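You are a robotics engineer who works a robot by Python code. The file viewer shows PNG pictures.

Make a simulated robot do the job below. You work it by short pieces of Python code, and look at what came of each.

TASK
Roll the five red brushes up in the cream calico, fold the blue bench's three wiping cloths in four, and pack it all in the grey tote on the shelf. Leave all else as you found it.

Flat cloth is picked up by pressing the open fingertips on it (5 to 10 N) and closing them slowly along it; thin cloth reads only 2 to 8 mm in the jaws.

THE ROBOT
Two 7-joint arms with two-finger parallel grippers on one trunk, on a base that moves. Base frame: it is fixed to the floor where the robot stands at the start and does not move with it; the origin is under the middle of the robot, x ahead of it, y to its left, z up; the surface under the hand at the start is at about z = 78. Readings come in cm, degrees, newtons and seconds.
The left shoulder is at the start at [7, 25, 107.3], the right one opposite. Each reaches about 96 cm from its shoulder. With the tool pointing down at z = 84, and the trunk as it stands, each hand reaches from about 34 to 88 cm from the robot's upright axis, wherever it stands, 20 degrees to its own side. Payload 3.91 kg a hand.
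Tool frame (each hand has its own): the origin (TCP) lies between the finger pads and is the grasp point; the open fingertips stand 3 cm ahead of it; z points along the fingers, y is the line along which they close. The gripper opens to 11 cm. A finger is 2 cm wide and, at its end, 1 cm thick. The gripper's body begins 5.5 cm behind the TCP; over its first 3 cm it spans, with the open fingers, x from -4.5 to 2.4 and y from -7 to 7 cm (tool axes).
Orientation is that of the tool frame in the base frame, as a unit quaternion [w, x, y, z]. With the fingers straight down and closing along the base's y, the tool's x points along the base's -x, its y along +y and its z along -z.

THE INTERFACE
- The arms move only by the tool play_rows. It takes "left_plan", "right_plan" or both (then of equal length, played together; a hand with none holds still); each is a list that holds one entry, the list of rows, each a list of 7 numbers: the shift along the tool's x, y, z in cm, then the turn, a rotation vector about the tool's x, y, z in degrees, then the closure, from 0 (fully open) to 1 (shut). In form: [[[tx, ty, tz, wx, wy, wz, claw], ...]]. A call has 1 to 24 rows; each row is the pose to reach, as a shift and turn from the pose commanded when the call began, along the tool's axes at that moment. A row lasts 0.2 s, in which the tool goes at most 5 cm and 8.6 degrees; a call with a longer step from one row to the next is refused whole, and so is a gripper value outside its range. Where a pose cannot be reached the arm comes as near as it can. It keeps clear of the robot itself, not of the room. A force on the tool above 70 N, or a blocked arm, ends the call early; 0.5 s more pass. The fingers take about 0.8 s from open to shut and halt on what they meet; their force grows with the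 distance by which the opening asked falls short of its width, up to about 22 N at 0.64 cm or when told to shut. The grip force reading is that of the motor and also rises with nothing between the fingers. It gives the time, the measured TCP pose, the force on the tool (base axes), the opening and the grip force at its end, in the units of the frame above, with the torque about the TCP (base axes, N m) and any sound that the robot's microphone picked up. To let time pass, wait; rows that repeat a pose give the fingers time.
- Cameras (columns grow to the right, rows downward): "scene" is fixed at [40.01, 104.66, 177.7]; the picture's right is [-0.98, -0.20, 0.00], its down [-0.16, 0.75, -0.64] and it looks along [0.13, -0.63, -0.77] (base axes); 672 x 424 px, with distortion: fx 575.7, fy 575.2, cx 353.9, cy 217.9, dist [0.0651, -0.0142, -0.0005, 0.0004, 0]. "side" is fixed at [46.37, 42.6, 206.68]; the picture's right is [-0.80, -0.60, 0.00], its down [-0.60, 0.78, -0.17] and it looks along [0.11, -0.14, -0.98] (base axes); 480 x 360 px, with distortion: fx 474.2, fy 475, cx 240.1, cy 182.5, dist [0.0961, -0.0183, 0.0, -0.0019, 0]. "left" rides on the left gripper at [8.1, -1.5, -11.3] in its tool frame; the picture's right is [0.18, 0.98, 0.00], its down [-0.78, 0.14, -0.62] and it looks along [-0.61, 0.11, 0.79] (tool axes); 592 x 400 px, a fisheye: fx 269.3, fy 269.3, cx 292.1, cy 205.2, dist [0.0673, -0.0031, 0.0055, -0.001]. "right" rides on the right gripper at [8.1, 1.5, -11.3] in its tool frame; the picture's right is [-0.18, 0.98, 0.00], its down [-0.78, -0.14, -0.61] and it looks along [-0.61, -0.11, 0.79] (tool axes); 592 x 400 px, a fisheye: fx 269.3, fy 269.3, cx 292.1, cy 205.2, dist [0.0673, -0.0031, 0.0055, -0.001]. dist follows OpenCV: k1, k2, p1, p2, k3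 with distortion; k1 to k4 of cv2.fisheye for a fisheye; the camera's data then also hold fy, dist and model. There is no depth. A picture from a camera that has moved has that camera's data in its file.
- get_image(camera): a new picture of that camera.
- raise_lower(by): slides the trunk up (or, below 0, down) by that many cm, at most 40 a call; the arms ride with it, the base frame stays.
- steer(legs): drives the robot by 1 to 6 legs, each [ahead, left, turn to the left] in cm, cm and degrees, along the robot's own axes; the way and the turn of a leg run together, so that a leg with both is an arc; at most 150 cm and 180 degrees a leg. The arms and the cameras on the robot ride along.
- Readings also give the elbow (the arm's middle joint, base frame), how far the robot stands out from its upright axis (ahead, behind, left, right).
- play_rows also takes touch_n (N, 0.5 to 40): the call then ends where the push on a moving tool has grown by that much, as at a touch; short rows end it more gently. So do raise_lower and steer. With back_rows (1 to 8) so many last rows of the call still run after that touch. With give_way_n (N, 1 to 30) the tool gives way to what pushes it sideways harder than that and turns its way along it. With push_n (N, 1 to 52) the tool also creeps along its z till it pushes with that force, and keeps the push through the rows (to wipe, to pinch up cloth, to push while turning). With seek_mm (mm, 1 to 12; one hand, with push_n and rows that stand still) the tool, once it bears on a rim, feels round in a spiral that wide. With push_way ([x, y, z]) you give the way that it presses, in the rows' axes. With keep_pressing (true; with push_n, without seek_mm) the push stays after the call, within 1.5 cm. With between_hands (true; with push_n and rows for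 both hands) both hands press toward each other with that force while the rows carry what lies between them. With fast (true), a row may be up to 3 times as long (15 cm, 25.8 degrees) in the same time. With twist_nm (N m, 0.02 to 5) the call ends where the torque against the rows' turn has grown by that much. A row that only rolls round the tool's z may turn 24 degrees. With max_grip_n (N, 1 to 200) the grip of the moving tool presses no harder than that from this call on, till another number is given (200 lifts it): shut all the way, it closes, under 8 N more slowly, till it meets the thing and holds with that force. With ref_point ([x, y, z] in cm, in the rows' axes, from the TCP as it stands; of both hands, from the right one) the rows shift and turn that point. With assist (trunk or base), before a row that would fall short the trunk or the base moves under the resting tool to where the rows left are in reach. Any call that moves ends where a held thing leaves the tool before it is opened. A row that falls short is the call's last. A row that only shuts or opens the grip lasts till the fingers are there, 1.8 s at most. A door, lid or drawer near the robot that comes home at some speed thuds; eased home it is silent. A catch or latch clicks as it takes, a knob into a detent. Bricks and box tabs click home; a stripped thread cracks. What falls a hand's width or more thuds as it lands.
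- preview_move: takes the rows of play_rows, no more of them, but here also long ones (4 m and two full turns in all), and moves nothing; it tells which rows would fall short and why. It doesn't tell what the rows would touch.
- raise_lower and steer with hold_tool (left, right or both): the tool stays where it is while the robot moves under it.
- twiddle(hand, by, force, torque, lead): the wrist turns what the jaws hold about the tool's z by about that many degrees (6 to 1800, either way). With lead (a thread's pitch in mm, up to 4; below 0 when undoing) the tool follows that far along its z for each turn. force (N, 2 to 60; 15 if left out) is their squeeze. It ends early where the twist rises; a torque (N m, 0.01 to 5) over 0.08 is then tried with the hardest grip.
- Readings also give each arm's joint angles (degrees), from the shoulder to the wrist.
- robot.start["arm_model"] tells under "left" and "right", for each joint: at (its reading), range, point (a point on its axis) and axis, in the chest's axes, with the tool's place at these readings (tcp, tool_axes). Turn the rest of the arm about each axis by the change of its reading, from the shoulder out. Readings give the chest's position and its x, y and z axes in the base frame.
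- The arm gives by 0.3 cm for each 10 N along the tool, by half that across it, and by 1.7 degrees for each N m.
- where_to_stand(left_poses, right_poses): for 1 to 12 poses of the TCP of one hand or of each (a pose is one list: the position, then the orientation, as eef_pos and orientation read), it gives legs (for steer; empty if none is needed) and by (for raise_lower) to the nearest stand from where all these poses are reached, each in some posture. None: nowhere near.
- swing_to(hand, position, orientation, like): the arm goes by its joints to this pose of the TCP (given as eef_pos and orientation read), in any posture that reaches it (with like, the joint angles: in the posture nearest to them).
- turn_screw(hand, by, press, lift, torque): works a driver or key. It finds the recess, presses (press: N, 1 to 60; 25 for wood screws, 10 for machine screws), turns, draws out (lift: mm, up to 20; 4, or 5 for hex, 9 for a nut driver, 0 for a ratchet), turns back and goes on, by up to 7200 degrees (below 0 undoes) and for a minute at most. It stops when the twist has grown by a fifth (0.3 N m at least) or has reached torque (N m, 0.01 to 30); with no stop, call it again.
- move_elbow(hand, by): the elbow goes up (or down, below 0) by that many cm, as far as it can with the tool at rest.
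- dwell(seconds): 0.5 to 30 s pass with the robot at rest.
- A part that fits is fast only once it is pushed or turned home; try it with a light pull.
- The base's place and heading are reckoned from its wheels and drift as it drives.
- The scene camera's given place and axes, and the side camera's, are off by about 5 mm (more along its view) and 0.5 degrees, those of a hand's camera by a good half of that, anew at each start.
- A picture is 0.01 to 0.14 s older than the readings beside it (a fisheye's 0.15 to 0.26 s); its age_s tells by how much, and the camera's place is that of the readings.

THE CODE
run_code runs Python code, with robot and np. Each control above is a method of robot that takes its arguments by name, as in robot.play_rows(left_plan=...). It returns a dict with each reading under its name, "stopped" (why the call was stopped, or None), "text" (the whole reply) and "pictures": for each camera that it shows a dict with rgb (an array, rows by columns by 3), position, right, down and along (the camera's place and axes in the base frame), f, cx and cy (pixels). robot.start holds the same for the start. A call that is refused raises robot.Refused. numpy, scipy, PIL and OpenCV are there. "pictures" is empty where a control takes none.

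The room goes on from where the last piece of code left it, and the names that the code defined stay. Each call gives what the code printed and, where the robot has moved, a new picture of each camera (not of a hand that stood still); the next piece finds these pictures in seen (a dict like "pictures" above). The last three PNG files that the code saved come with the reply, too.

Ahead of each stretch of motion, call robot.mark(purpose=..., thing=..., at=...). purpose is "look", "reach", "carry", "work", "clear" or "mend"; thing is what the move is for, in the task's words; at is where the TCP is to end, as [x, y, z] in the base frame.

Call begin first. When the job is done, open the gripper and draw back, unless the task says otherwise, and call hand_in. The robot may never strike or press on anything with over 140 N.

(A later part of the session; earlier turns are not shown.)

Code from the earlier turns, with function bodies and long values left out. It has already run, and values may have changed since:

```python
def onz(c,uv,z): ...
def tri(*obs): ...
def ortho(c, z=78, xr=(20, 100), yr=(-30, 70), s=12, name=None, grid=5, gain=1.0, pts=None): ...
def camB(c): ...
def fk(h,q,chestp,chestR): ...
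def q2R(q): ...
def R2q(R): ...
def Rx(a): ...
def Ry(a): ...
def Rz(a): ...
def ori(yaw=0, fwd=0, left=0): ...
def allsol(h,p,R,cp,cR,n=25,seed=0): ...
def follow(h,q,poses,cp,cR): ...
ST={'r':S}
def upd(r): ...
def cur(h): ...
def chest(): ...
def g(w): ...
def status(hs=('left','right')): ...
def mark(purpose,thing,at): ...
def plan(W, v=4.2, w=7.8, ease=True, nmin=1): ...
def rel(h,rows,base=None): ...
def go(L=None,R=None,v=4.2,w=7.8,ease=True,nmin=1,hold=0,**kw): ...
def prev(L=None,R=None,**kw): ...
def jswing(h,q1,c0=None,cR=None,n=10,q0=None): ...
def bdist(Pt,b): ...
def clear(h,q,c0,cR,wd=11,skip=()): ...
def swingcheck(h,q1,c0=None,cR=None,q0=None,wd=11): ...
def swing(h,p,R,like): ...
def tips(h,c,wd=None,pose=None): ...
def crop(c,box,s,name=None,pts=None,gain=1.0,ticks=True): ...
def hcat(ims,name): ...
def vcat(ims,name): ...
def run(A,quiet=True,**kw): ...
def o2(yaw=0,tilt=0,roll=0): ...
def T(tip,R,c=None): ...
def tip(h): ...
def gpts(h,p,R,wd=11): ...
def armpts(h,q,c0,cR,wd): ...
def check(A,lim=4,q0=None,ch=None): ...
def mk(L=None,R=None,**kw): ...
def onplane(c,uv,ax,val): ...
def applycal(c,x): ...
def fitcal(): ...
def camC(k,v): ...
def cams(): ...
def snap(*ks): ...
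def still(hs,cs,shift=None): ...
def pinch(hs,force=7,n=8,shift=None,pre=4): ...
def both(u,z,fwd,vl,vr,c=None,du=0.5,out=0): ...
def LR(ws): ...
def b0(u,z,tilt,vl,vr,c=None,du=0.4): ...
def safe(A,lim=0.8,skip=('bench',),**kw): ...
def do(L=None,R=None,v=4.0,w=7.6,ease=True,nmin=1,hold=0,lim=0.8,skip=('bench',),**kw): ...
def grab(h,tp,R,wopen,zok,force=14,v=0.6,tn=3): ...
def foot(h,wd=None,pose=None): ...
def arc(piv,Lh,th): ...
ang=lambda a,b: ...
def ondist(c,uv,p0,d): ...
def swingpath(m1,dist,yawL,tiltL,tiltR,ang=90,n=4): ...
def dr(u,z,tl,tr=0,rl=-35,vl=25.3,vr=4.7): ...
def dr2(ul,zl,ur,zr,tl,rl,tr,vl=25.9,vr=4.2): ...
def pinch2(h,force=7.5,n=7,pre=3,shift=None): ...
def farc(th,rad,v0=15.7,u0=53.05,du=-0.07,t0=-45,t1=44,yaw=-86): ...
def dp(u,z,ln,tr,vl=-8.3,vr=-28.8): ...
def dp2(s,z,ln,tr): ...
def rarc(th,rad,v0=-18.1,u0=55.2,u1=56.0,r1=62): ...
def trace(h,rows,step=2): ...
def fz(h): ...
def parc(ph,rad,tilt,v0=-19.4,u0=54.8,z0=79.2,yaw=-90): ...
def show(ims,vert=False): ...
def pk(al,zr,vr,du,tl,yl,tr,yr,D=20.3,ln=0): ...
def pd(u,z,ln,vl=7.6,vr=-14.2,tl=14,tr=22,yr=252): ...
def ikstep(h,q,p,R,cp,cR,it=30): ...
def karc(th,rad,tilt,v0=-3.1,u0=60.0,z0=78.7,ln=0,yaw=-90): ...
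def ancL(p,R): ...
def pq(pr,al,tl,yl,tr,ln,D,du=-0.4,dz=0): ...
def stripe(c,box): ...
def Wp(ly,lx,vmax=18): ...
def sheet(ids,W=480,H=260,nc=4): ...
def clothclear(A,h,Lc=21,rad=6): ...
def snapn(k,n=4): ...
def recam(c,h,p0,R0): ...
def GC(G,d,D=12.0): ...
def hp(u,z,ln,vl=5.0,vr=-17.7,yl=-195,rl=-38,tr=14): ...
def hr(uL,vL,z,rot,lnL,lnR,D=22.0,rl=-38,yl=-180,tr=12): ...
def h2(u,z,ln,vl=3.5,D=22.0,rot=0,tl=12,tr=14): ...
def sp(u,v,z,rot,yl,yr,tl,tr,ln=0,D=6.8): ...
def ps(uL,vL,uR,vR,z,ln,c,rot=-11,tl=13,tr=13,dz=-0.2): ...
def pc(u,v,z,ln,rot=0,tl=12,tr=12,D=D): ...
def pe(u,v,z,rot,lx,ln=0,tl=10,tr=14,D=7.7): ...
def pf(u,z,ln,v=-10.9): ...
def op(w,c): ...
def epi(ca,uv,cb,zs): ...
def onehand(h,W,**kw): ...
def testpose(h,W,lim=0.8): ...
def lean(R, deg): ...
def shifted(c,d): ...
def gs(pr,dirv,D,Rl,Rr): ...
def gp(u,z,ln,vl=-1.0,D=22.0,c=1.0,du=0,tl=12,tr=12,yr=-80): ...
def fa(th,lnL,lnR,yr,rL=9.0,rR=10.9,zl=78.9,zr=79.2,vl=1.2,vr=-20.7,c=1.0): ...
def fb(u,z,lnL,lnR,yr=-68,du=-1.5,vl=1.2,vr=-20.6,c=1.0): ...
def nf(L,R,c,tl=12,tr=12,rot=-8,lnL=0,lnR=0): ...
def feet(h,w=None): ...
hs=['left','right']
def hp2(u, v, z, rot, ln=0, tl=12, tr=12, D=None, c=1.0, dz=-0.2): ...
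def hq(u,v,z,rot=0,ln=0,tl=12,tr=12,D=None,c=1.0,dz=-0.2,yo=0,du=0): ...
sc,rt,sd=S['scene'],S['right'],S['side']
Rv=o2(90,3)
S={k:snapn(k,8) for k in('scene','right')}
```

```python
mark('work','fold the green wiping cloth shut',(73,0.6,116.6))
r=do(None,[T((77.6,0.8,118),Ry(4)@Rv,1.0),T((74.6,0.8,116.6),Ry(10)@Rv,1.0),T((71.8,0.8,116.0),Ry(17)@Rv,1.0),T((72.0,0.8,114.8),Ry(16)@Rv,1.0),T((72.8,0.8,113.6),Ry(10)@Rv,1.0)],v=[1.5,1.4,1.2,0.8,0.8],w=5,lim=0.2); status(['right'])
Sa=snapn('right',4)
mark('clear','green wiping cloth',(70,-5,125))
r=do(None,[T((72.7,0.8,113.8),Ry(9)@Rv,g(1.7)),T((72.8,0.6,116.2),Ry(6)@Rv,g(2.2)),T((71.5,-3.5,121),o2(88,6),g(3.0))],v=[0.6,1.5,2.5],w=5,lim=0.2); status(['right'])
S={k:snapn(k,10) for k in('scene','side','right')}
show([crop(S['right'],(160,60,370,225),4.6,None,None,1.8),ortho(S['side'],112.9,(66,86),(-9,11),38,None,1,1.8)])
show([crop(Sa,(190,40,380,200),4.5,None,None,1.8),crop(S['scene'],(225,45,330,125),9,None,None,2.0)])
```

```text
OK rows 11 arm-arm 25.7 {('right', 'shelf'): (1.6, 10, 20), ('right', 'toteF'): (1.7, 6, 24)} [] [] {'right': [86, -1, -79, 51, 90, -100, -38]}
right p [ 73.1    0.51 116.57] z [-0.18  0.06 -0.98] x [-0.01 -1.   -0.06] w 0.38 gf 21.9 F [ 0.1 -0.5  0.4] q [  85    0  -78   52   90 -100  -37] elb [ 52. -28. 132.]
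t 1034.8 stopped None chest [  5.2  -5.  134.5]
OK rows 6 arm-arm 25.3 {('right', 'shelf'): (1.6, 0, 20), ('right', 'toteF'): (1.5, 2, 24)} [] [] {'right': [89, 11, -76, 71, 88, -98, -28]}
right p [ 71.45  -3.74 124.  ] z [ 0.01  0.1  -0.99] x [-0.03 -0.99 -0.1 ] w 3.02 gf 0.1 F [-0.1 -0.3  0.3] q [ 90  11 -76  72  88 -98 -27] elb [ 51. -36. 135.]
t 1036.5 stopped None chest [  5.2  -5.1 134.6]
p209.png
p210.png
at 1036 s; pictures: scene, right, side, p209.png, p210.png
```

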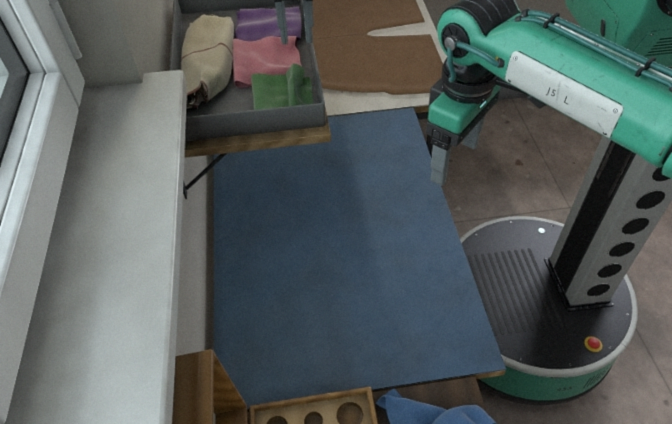

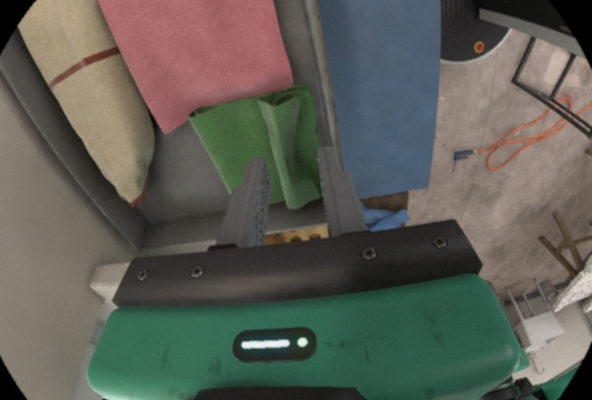

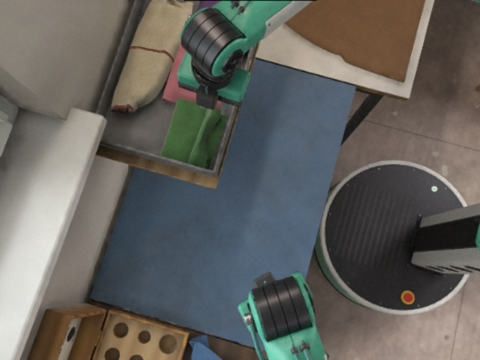

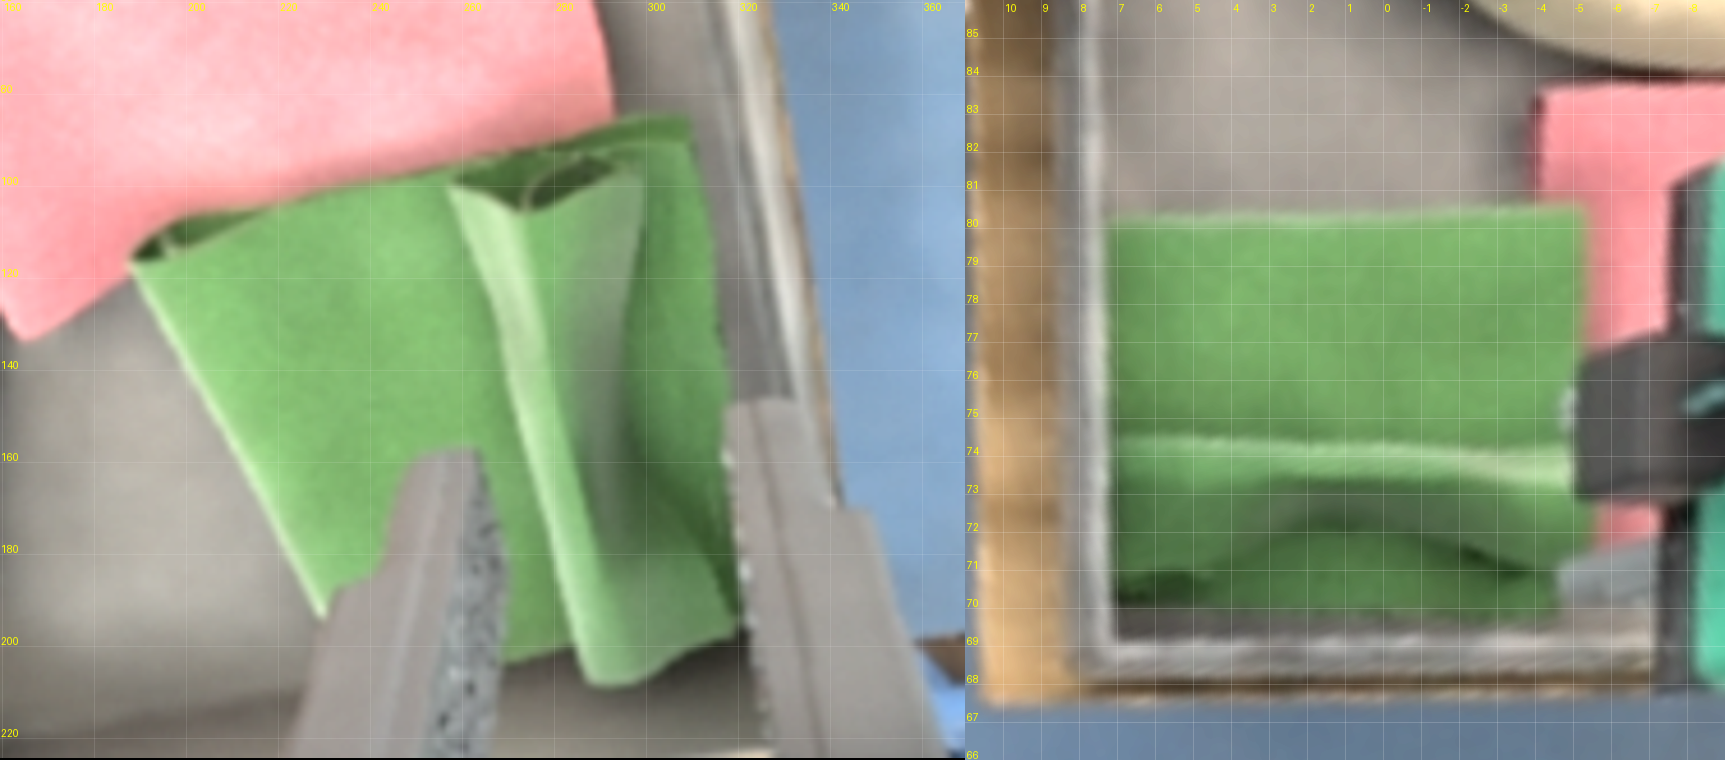

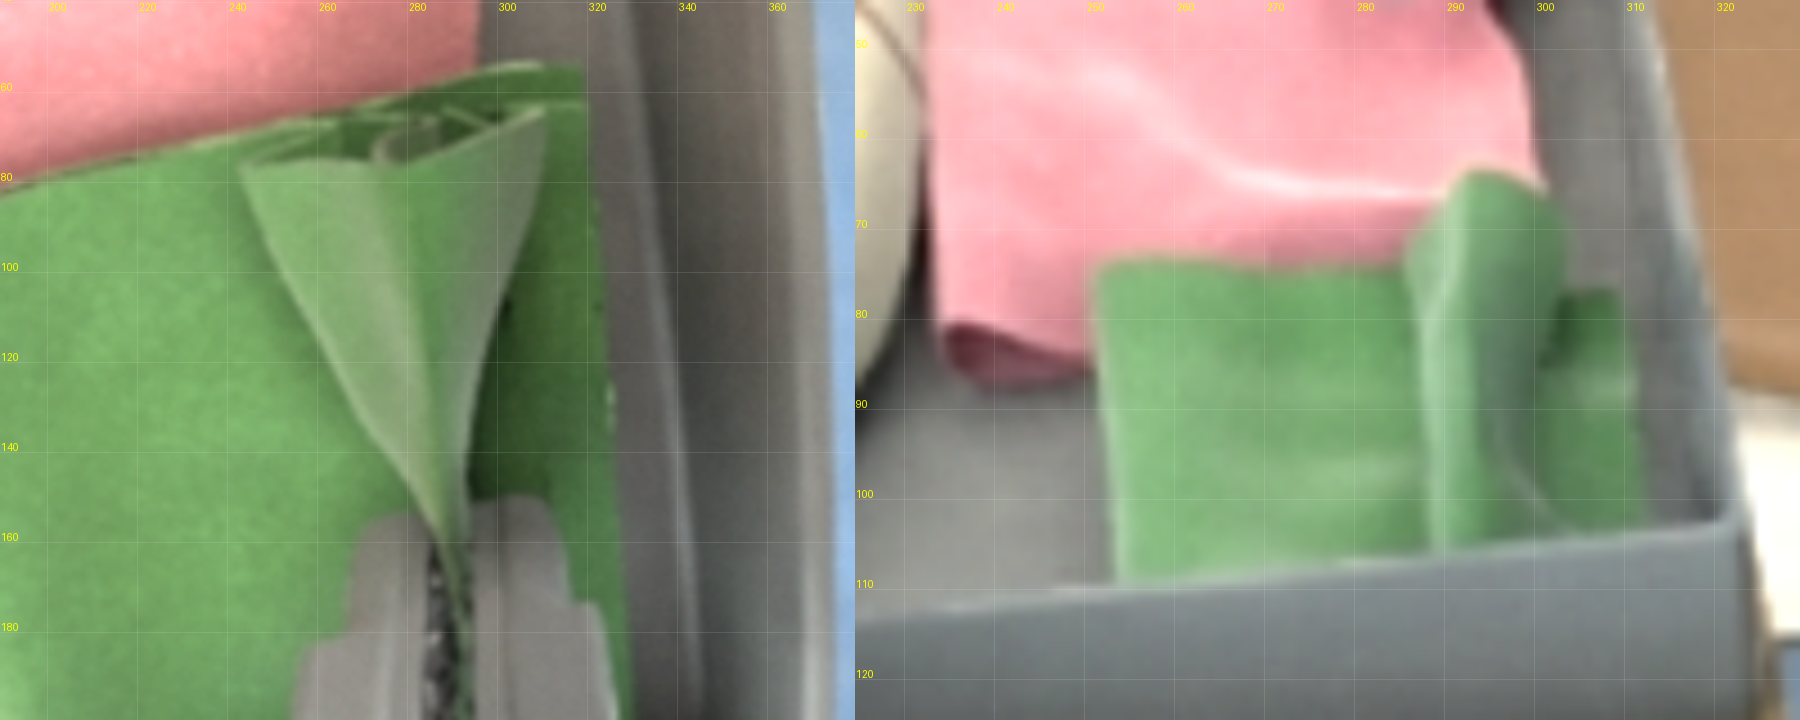

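```python
mark('clear','grey tote',(49,-28.5,119))
r=do(None,[T((62,-15,121.5),o2(68,2),g(6)),T((49,-28.5,116),o2(45,0),g(8))],v=4,w=7); robot.dwell(seconds=1.5); status(hs)
S={k:snapn(k,8) for k in('scene','side')}
st={k:robot.start['pictures'][k] for k in('scene','side')}
show([crop(st['scene'],(0,0,672,424),1.35,None,None,1.3,False),crop(S['scene'],(0,0,672,424),1.35,None,None,1.3,False)])
show([crop(st['side'],(0,0,480,360),1.8,None,None,1.3,False),crop(S['side'],(0,0,480,360),1.8,None,None,1.3,False)])
show([ortho(S['side'],113,(64,96),(-34,12),20,None,2,1.5),crop(S['scene'],(165,0,335,145),4.4,None,None,1.7,False)])
```

```text
OK rows 10 arm-arm 27.8 {} [] [] {'right': [82, 56, -75, 128, 92, -100, 27]}
left p [ 51.15  26.9  120.92] z [-0.  0. -1.] x [-0.7   0.71  0.01] w 8.08 gf 0.1 F [-0.  -1.2  0.1] q [ 108   68 -102  124   98  -91   10] elb [ 28.  56. 140.]
right p [ 49.   -28.71 118.84] z [-0.    0.01 -1.  ] x [-0.71 -0.71 -0.  ] w 7.85 gf 0.0 F [ 0.1 -0.   0.2] q [ 82  57 -75 128  92 -99  26] elb [ 35. -63. 132.]
t 1039.0 stopped None chest [  5.1  -5.2 134.8]
p211.png
p212.png
p213.png
at 1040 s; pictures: scene, right, side, p211.png, p212.png, p213.png
```

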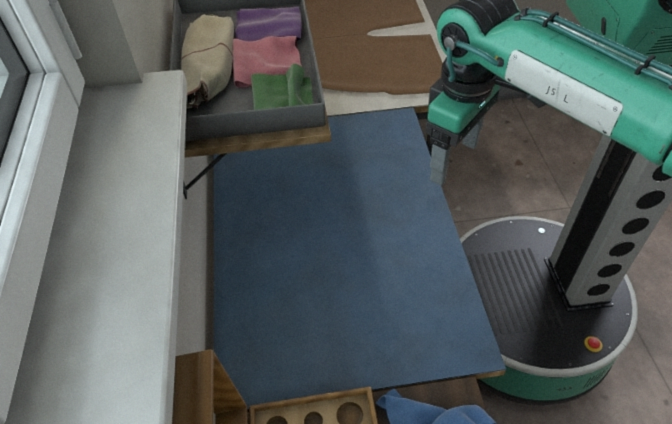

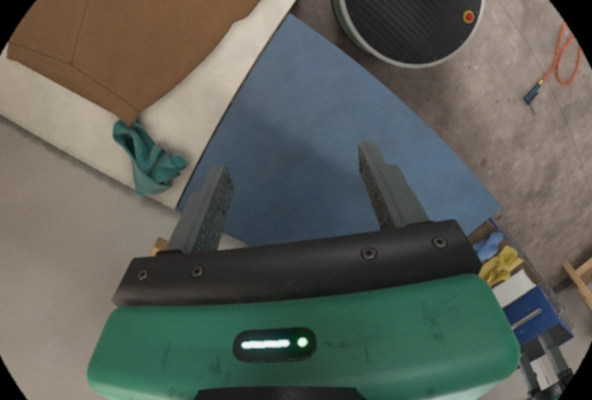

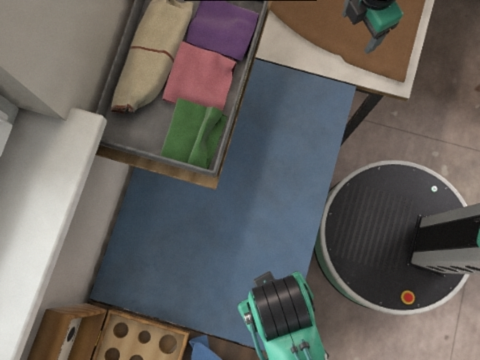

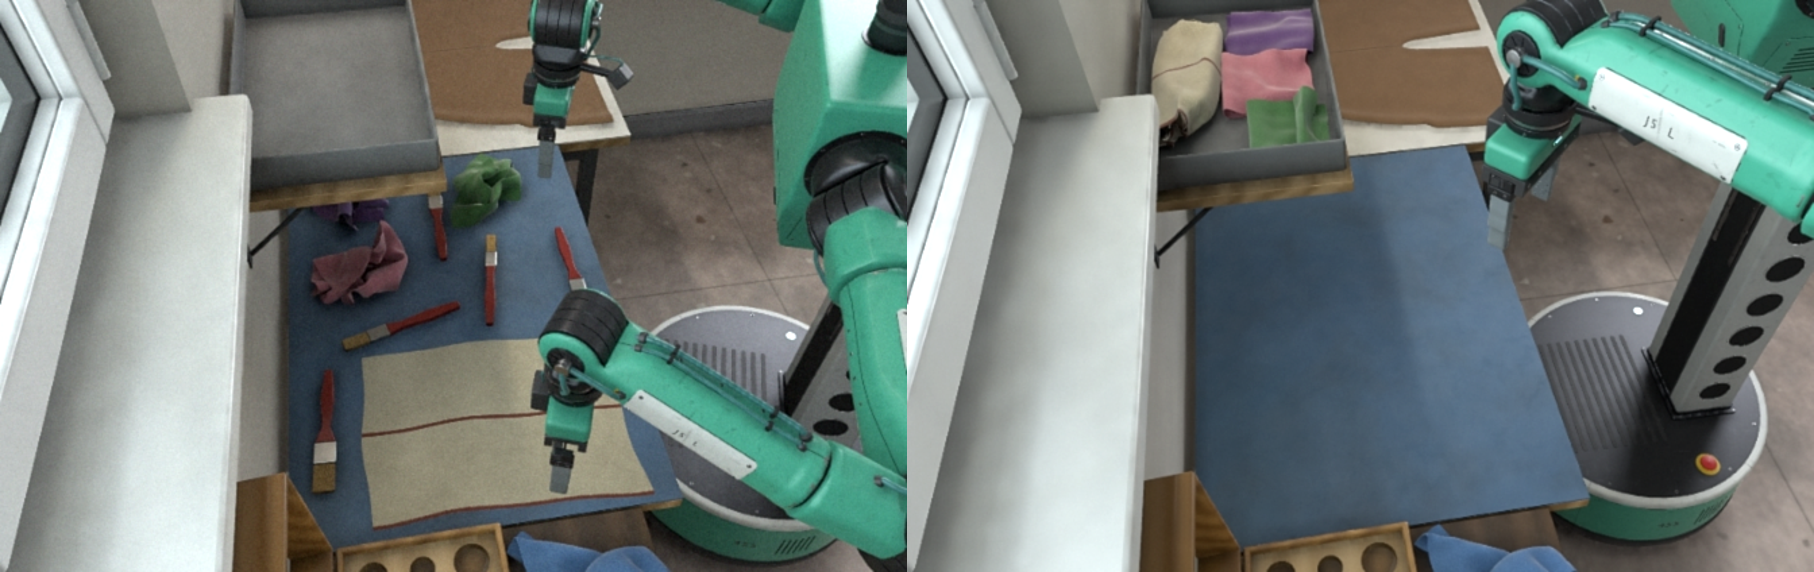

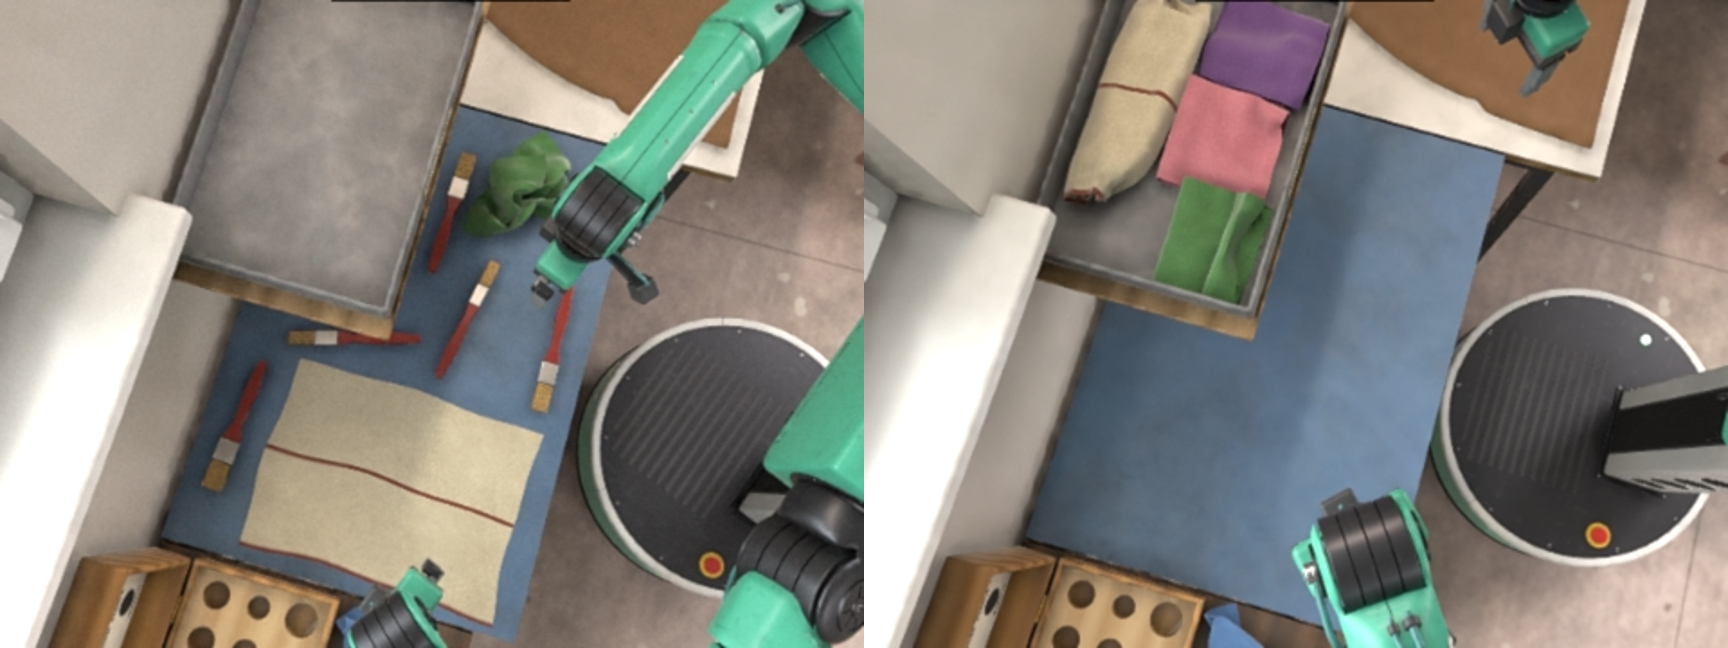

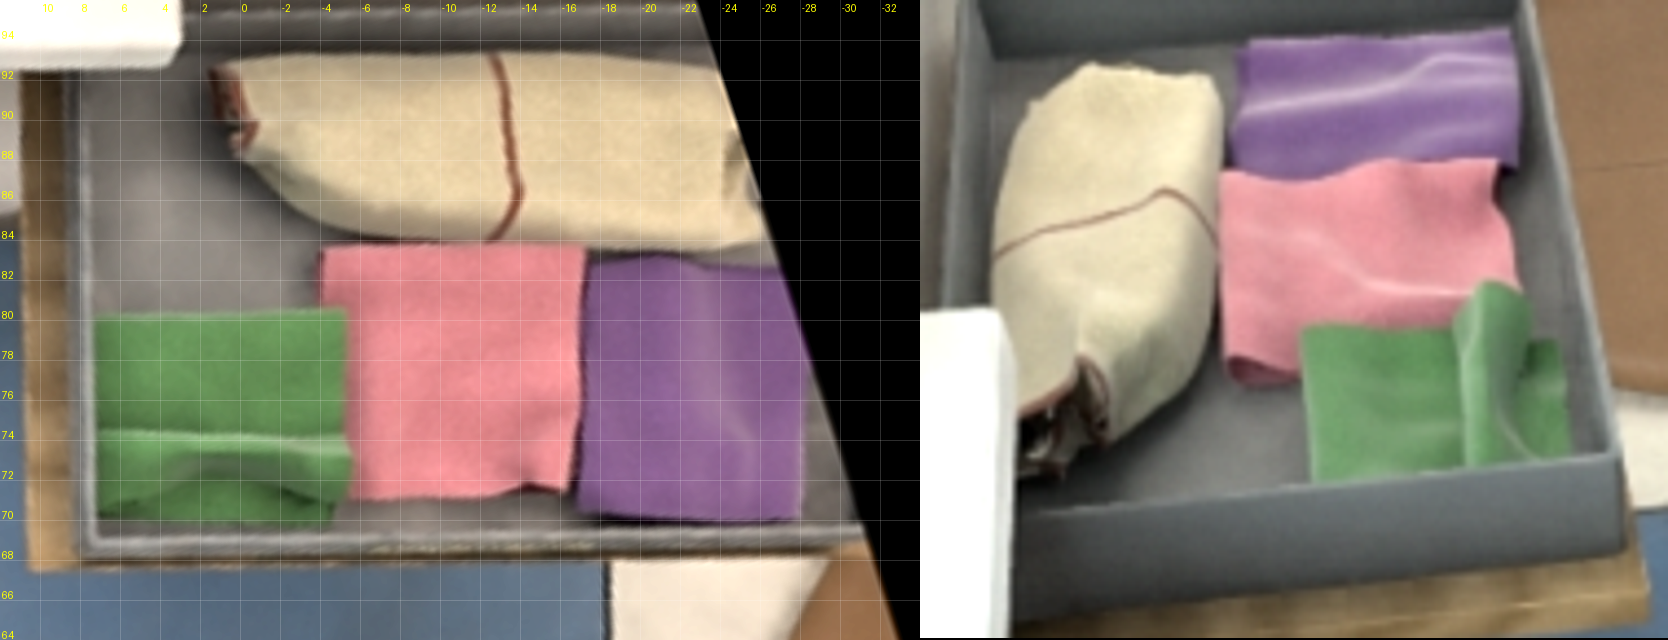

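Request:
hand_in()

```text
Handed in.
```

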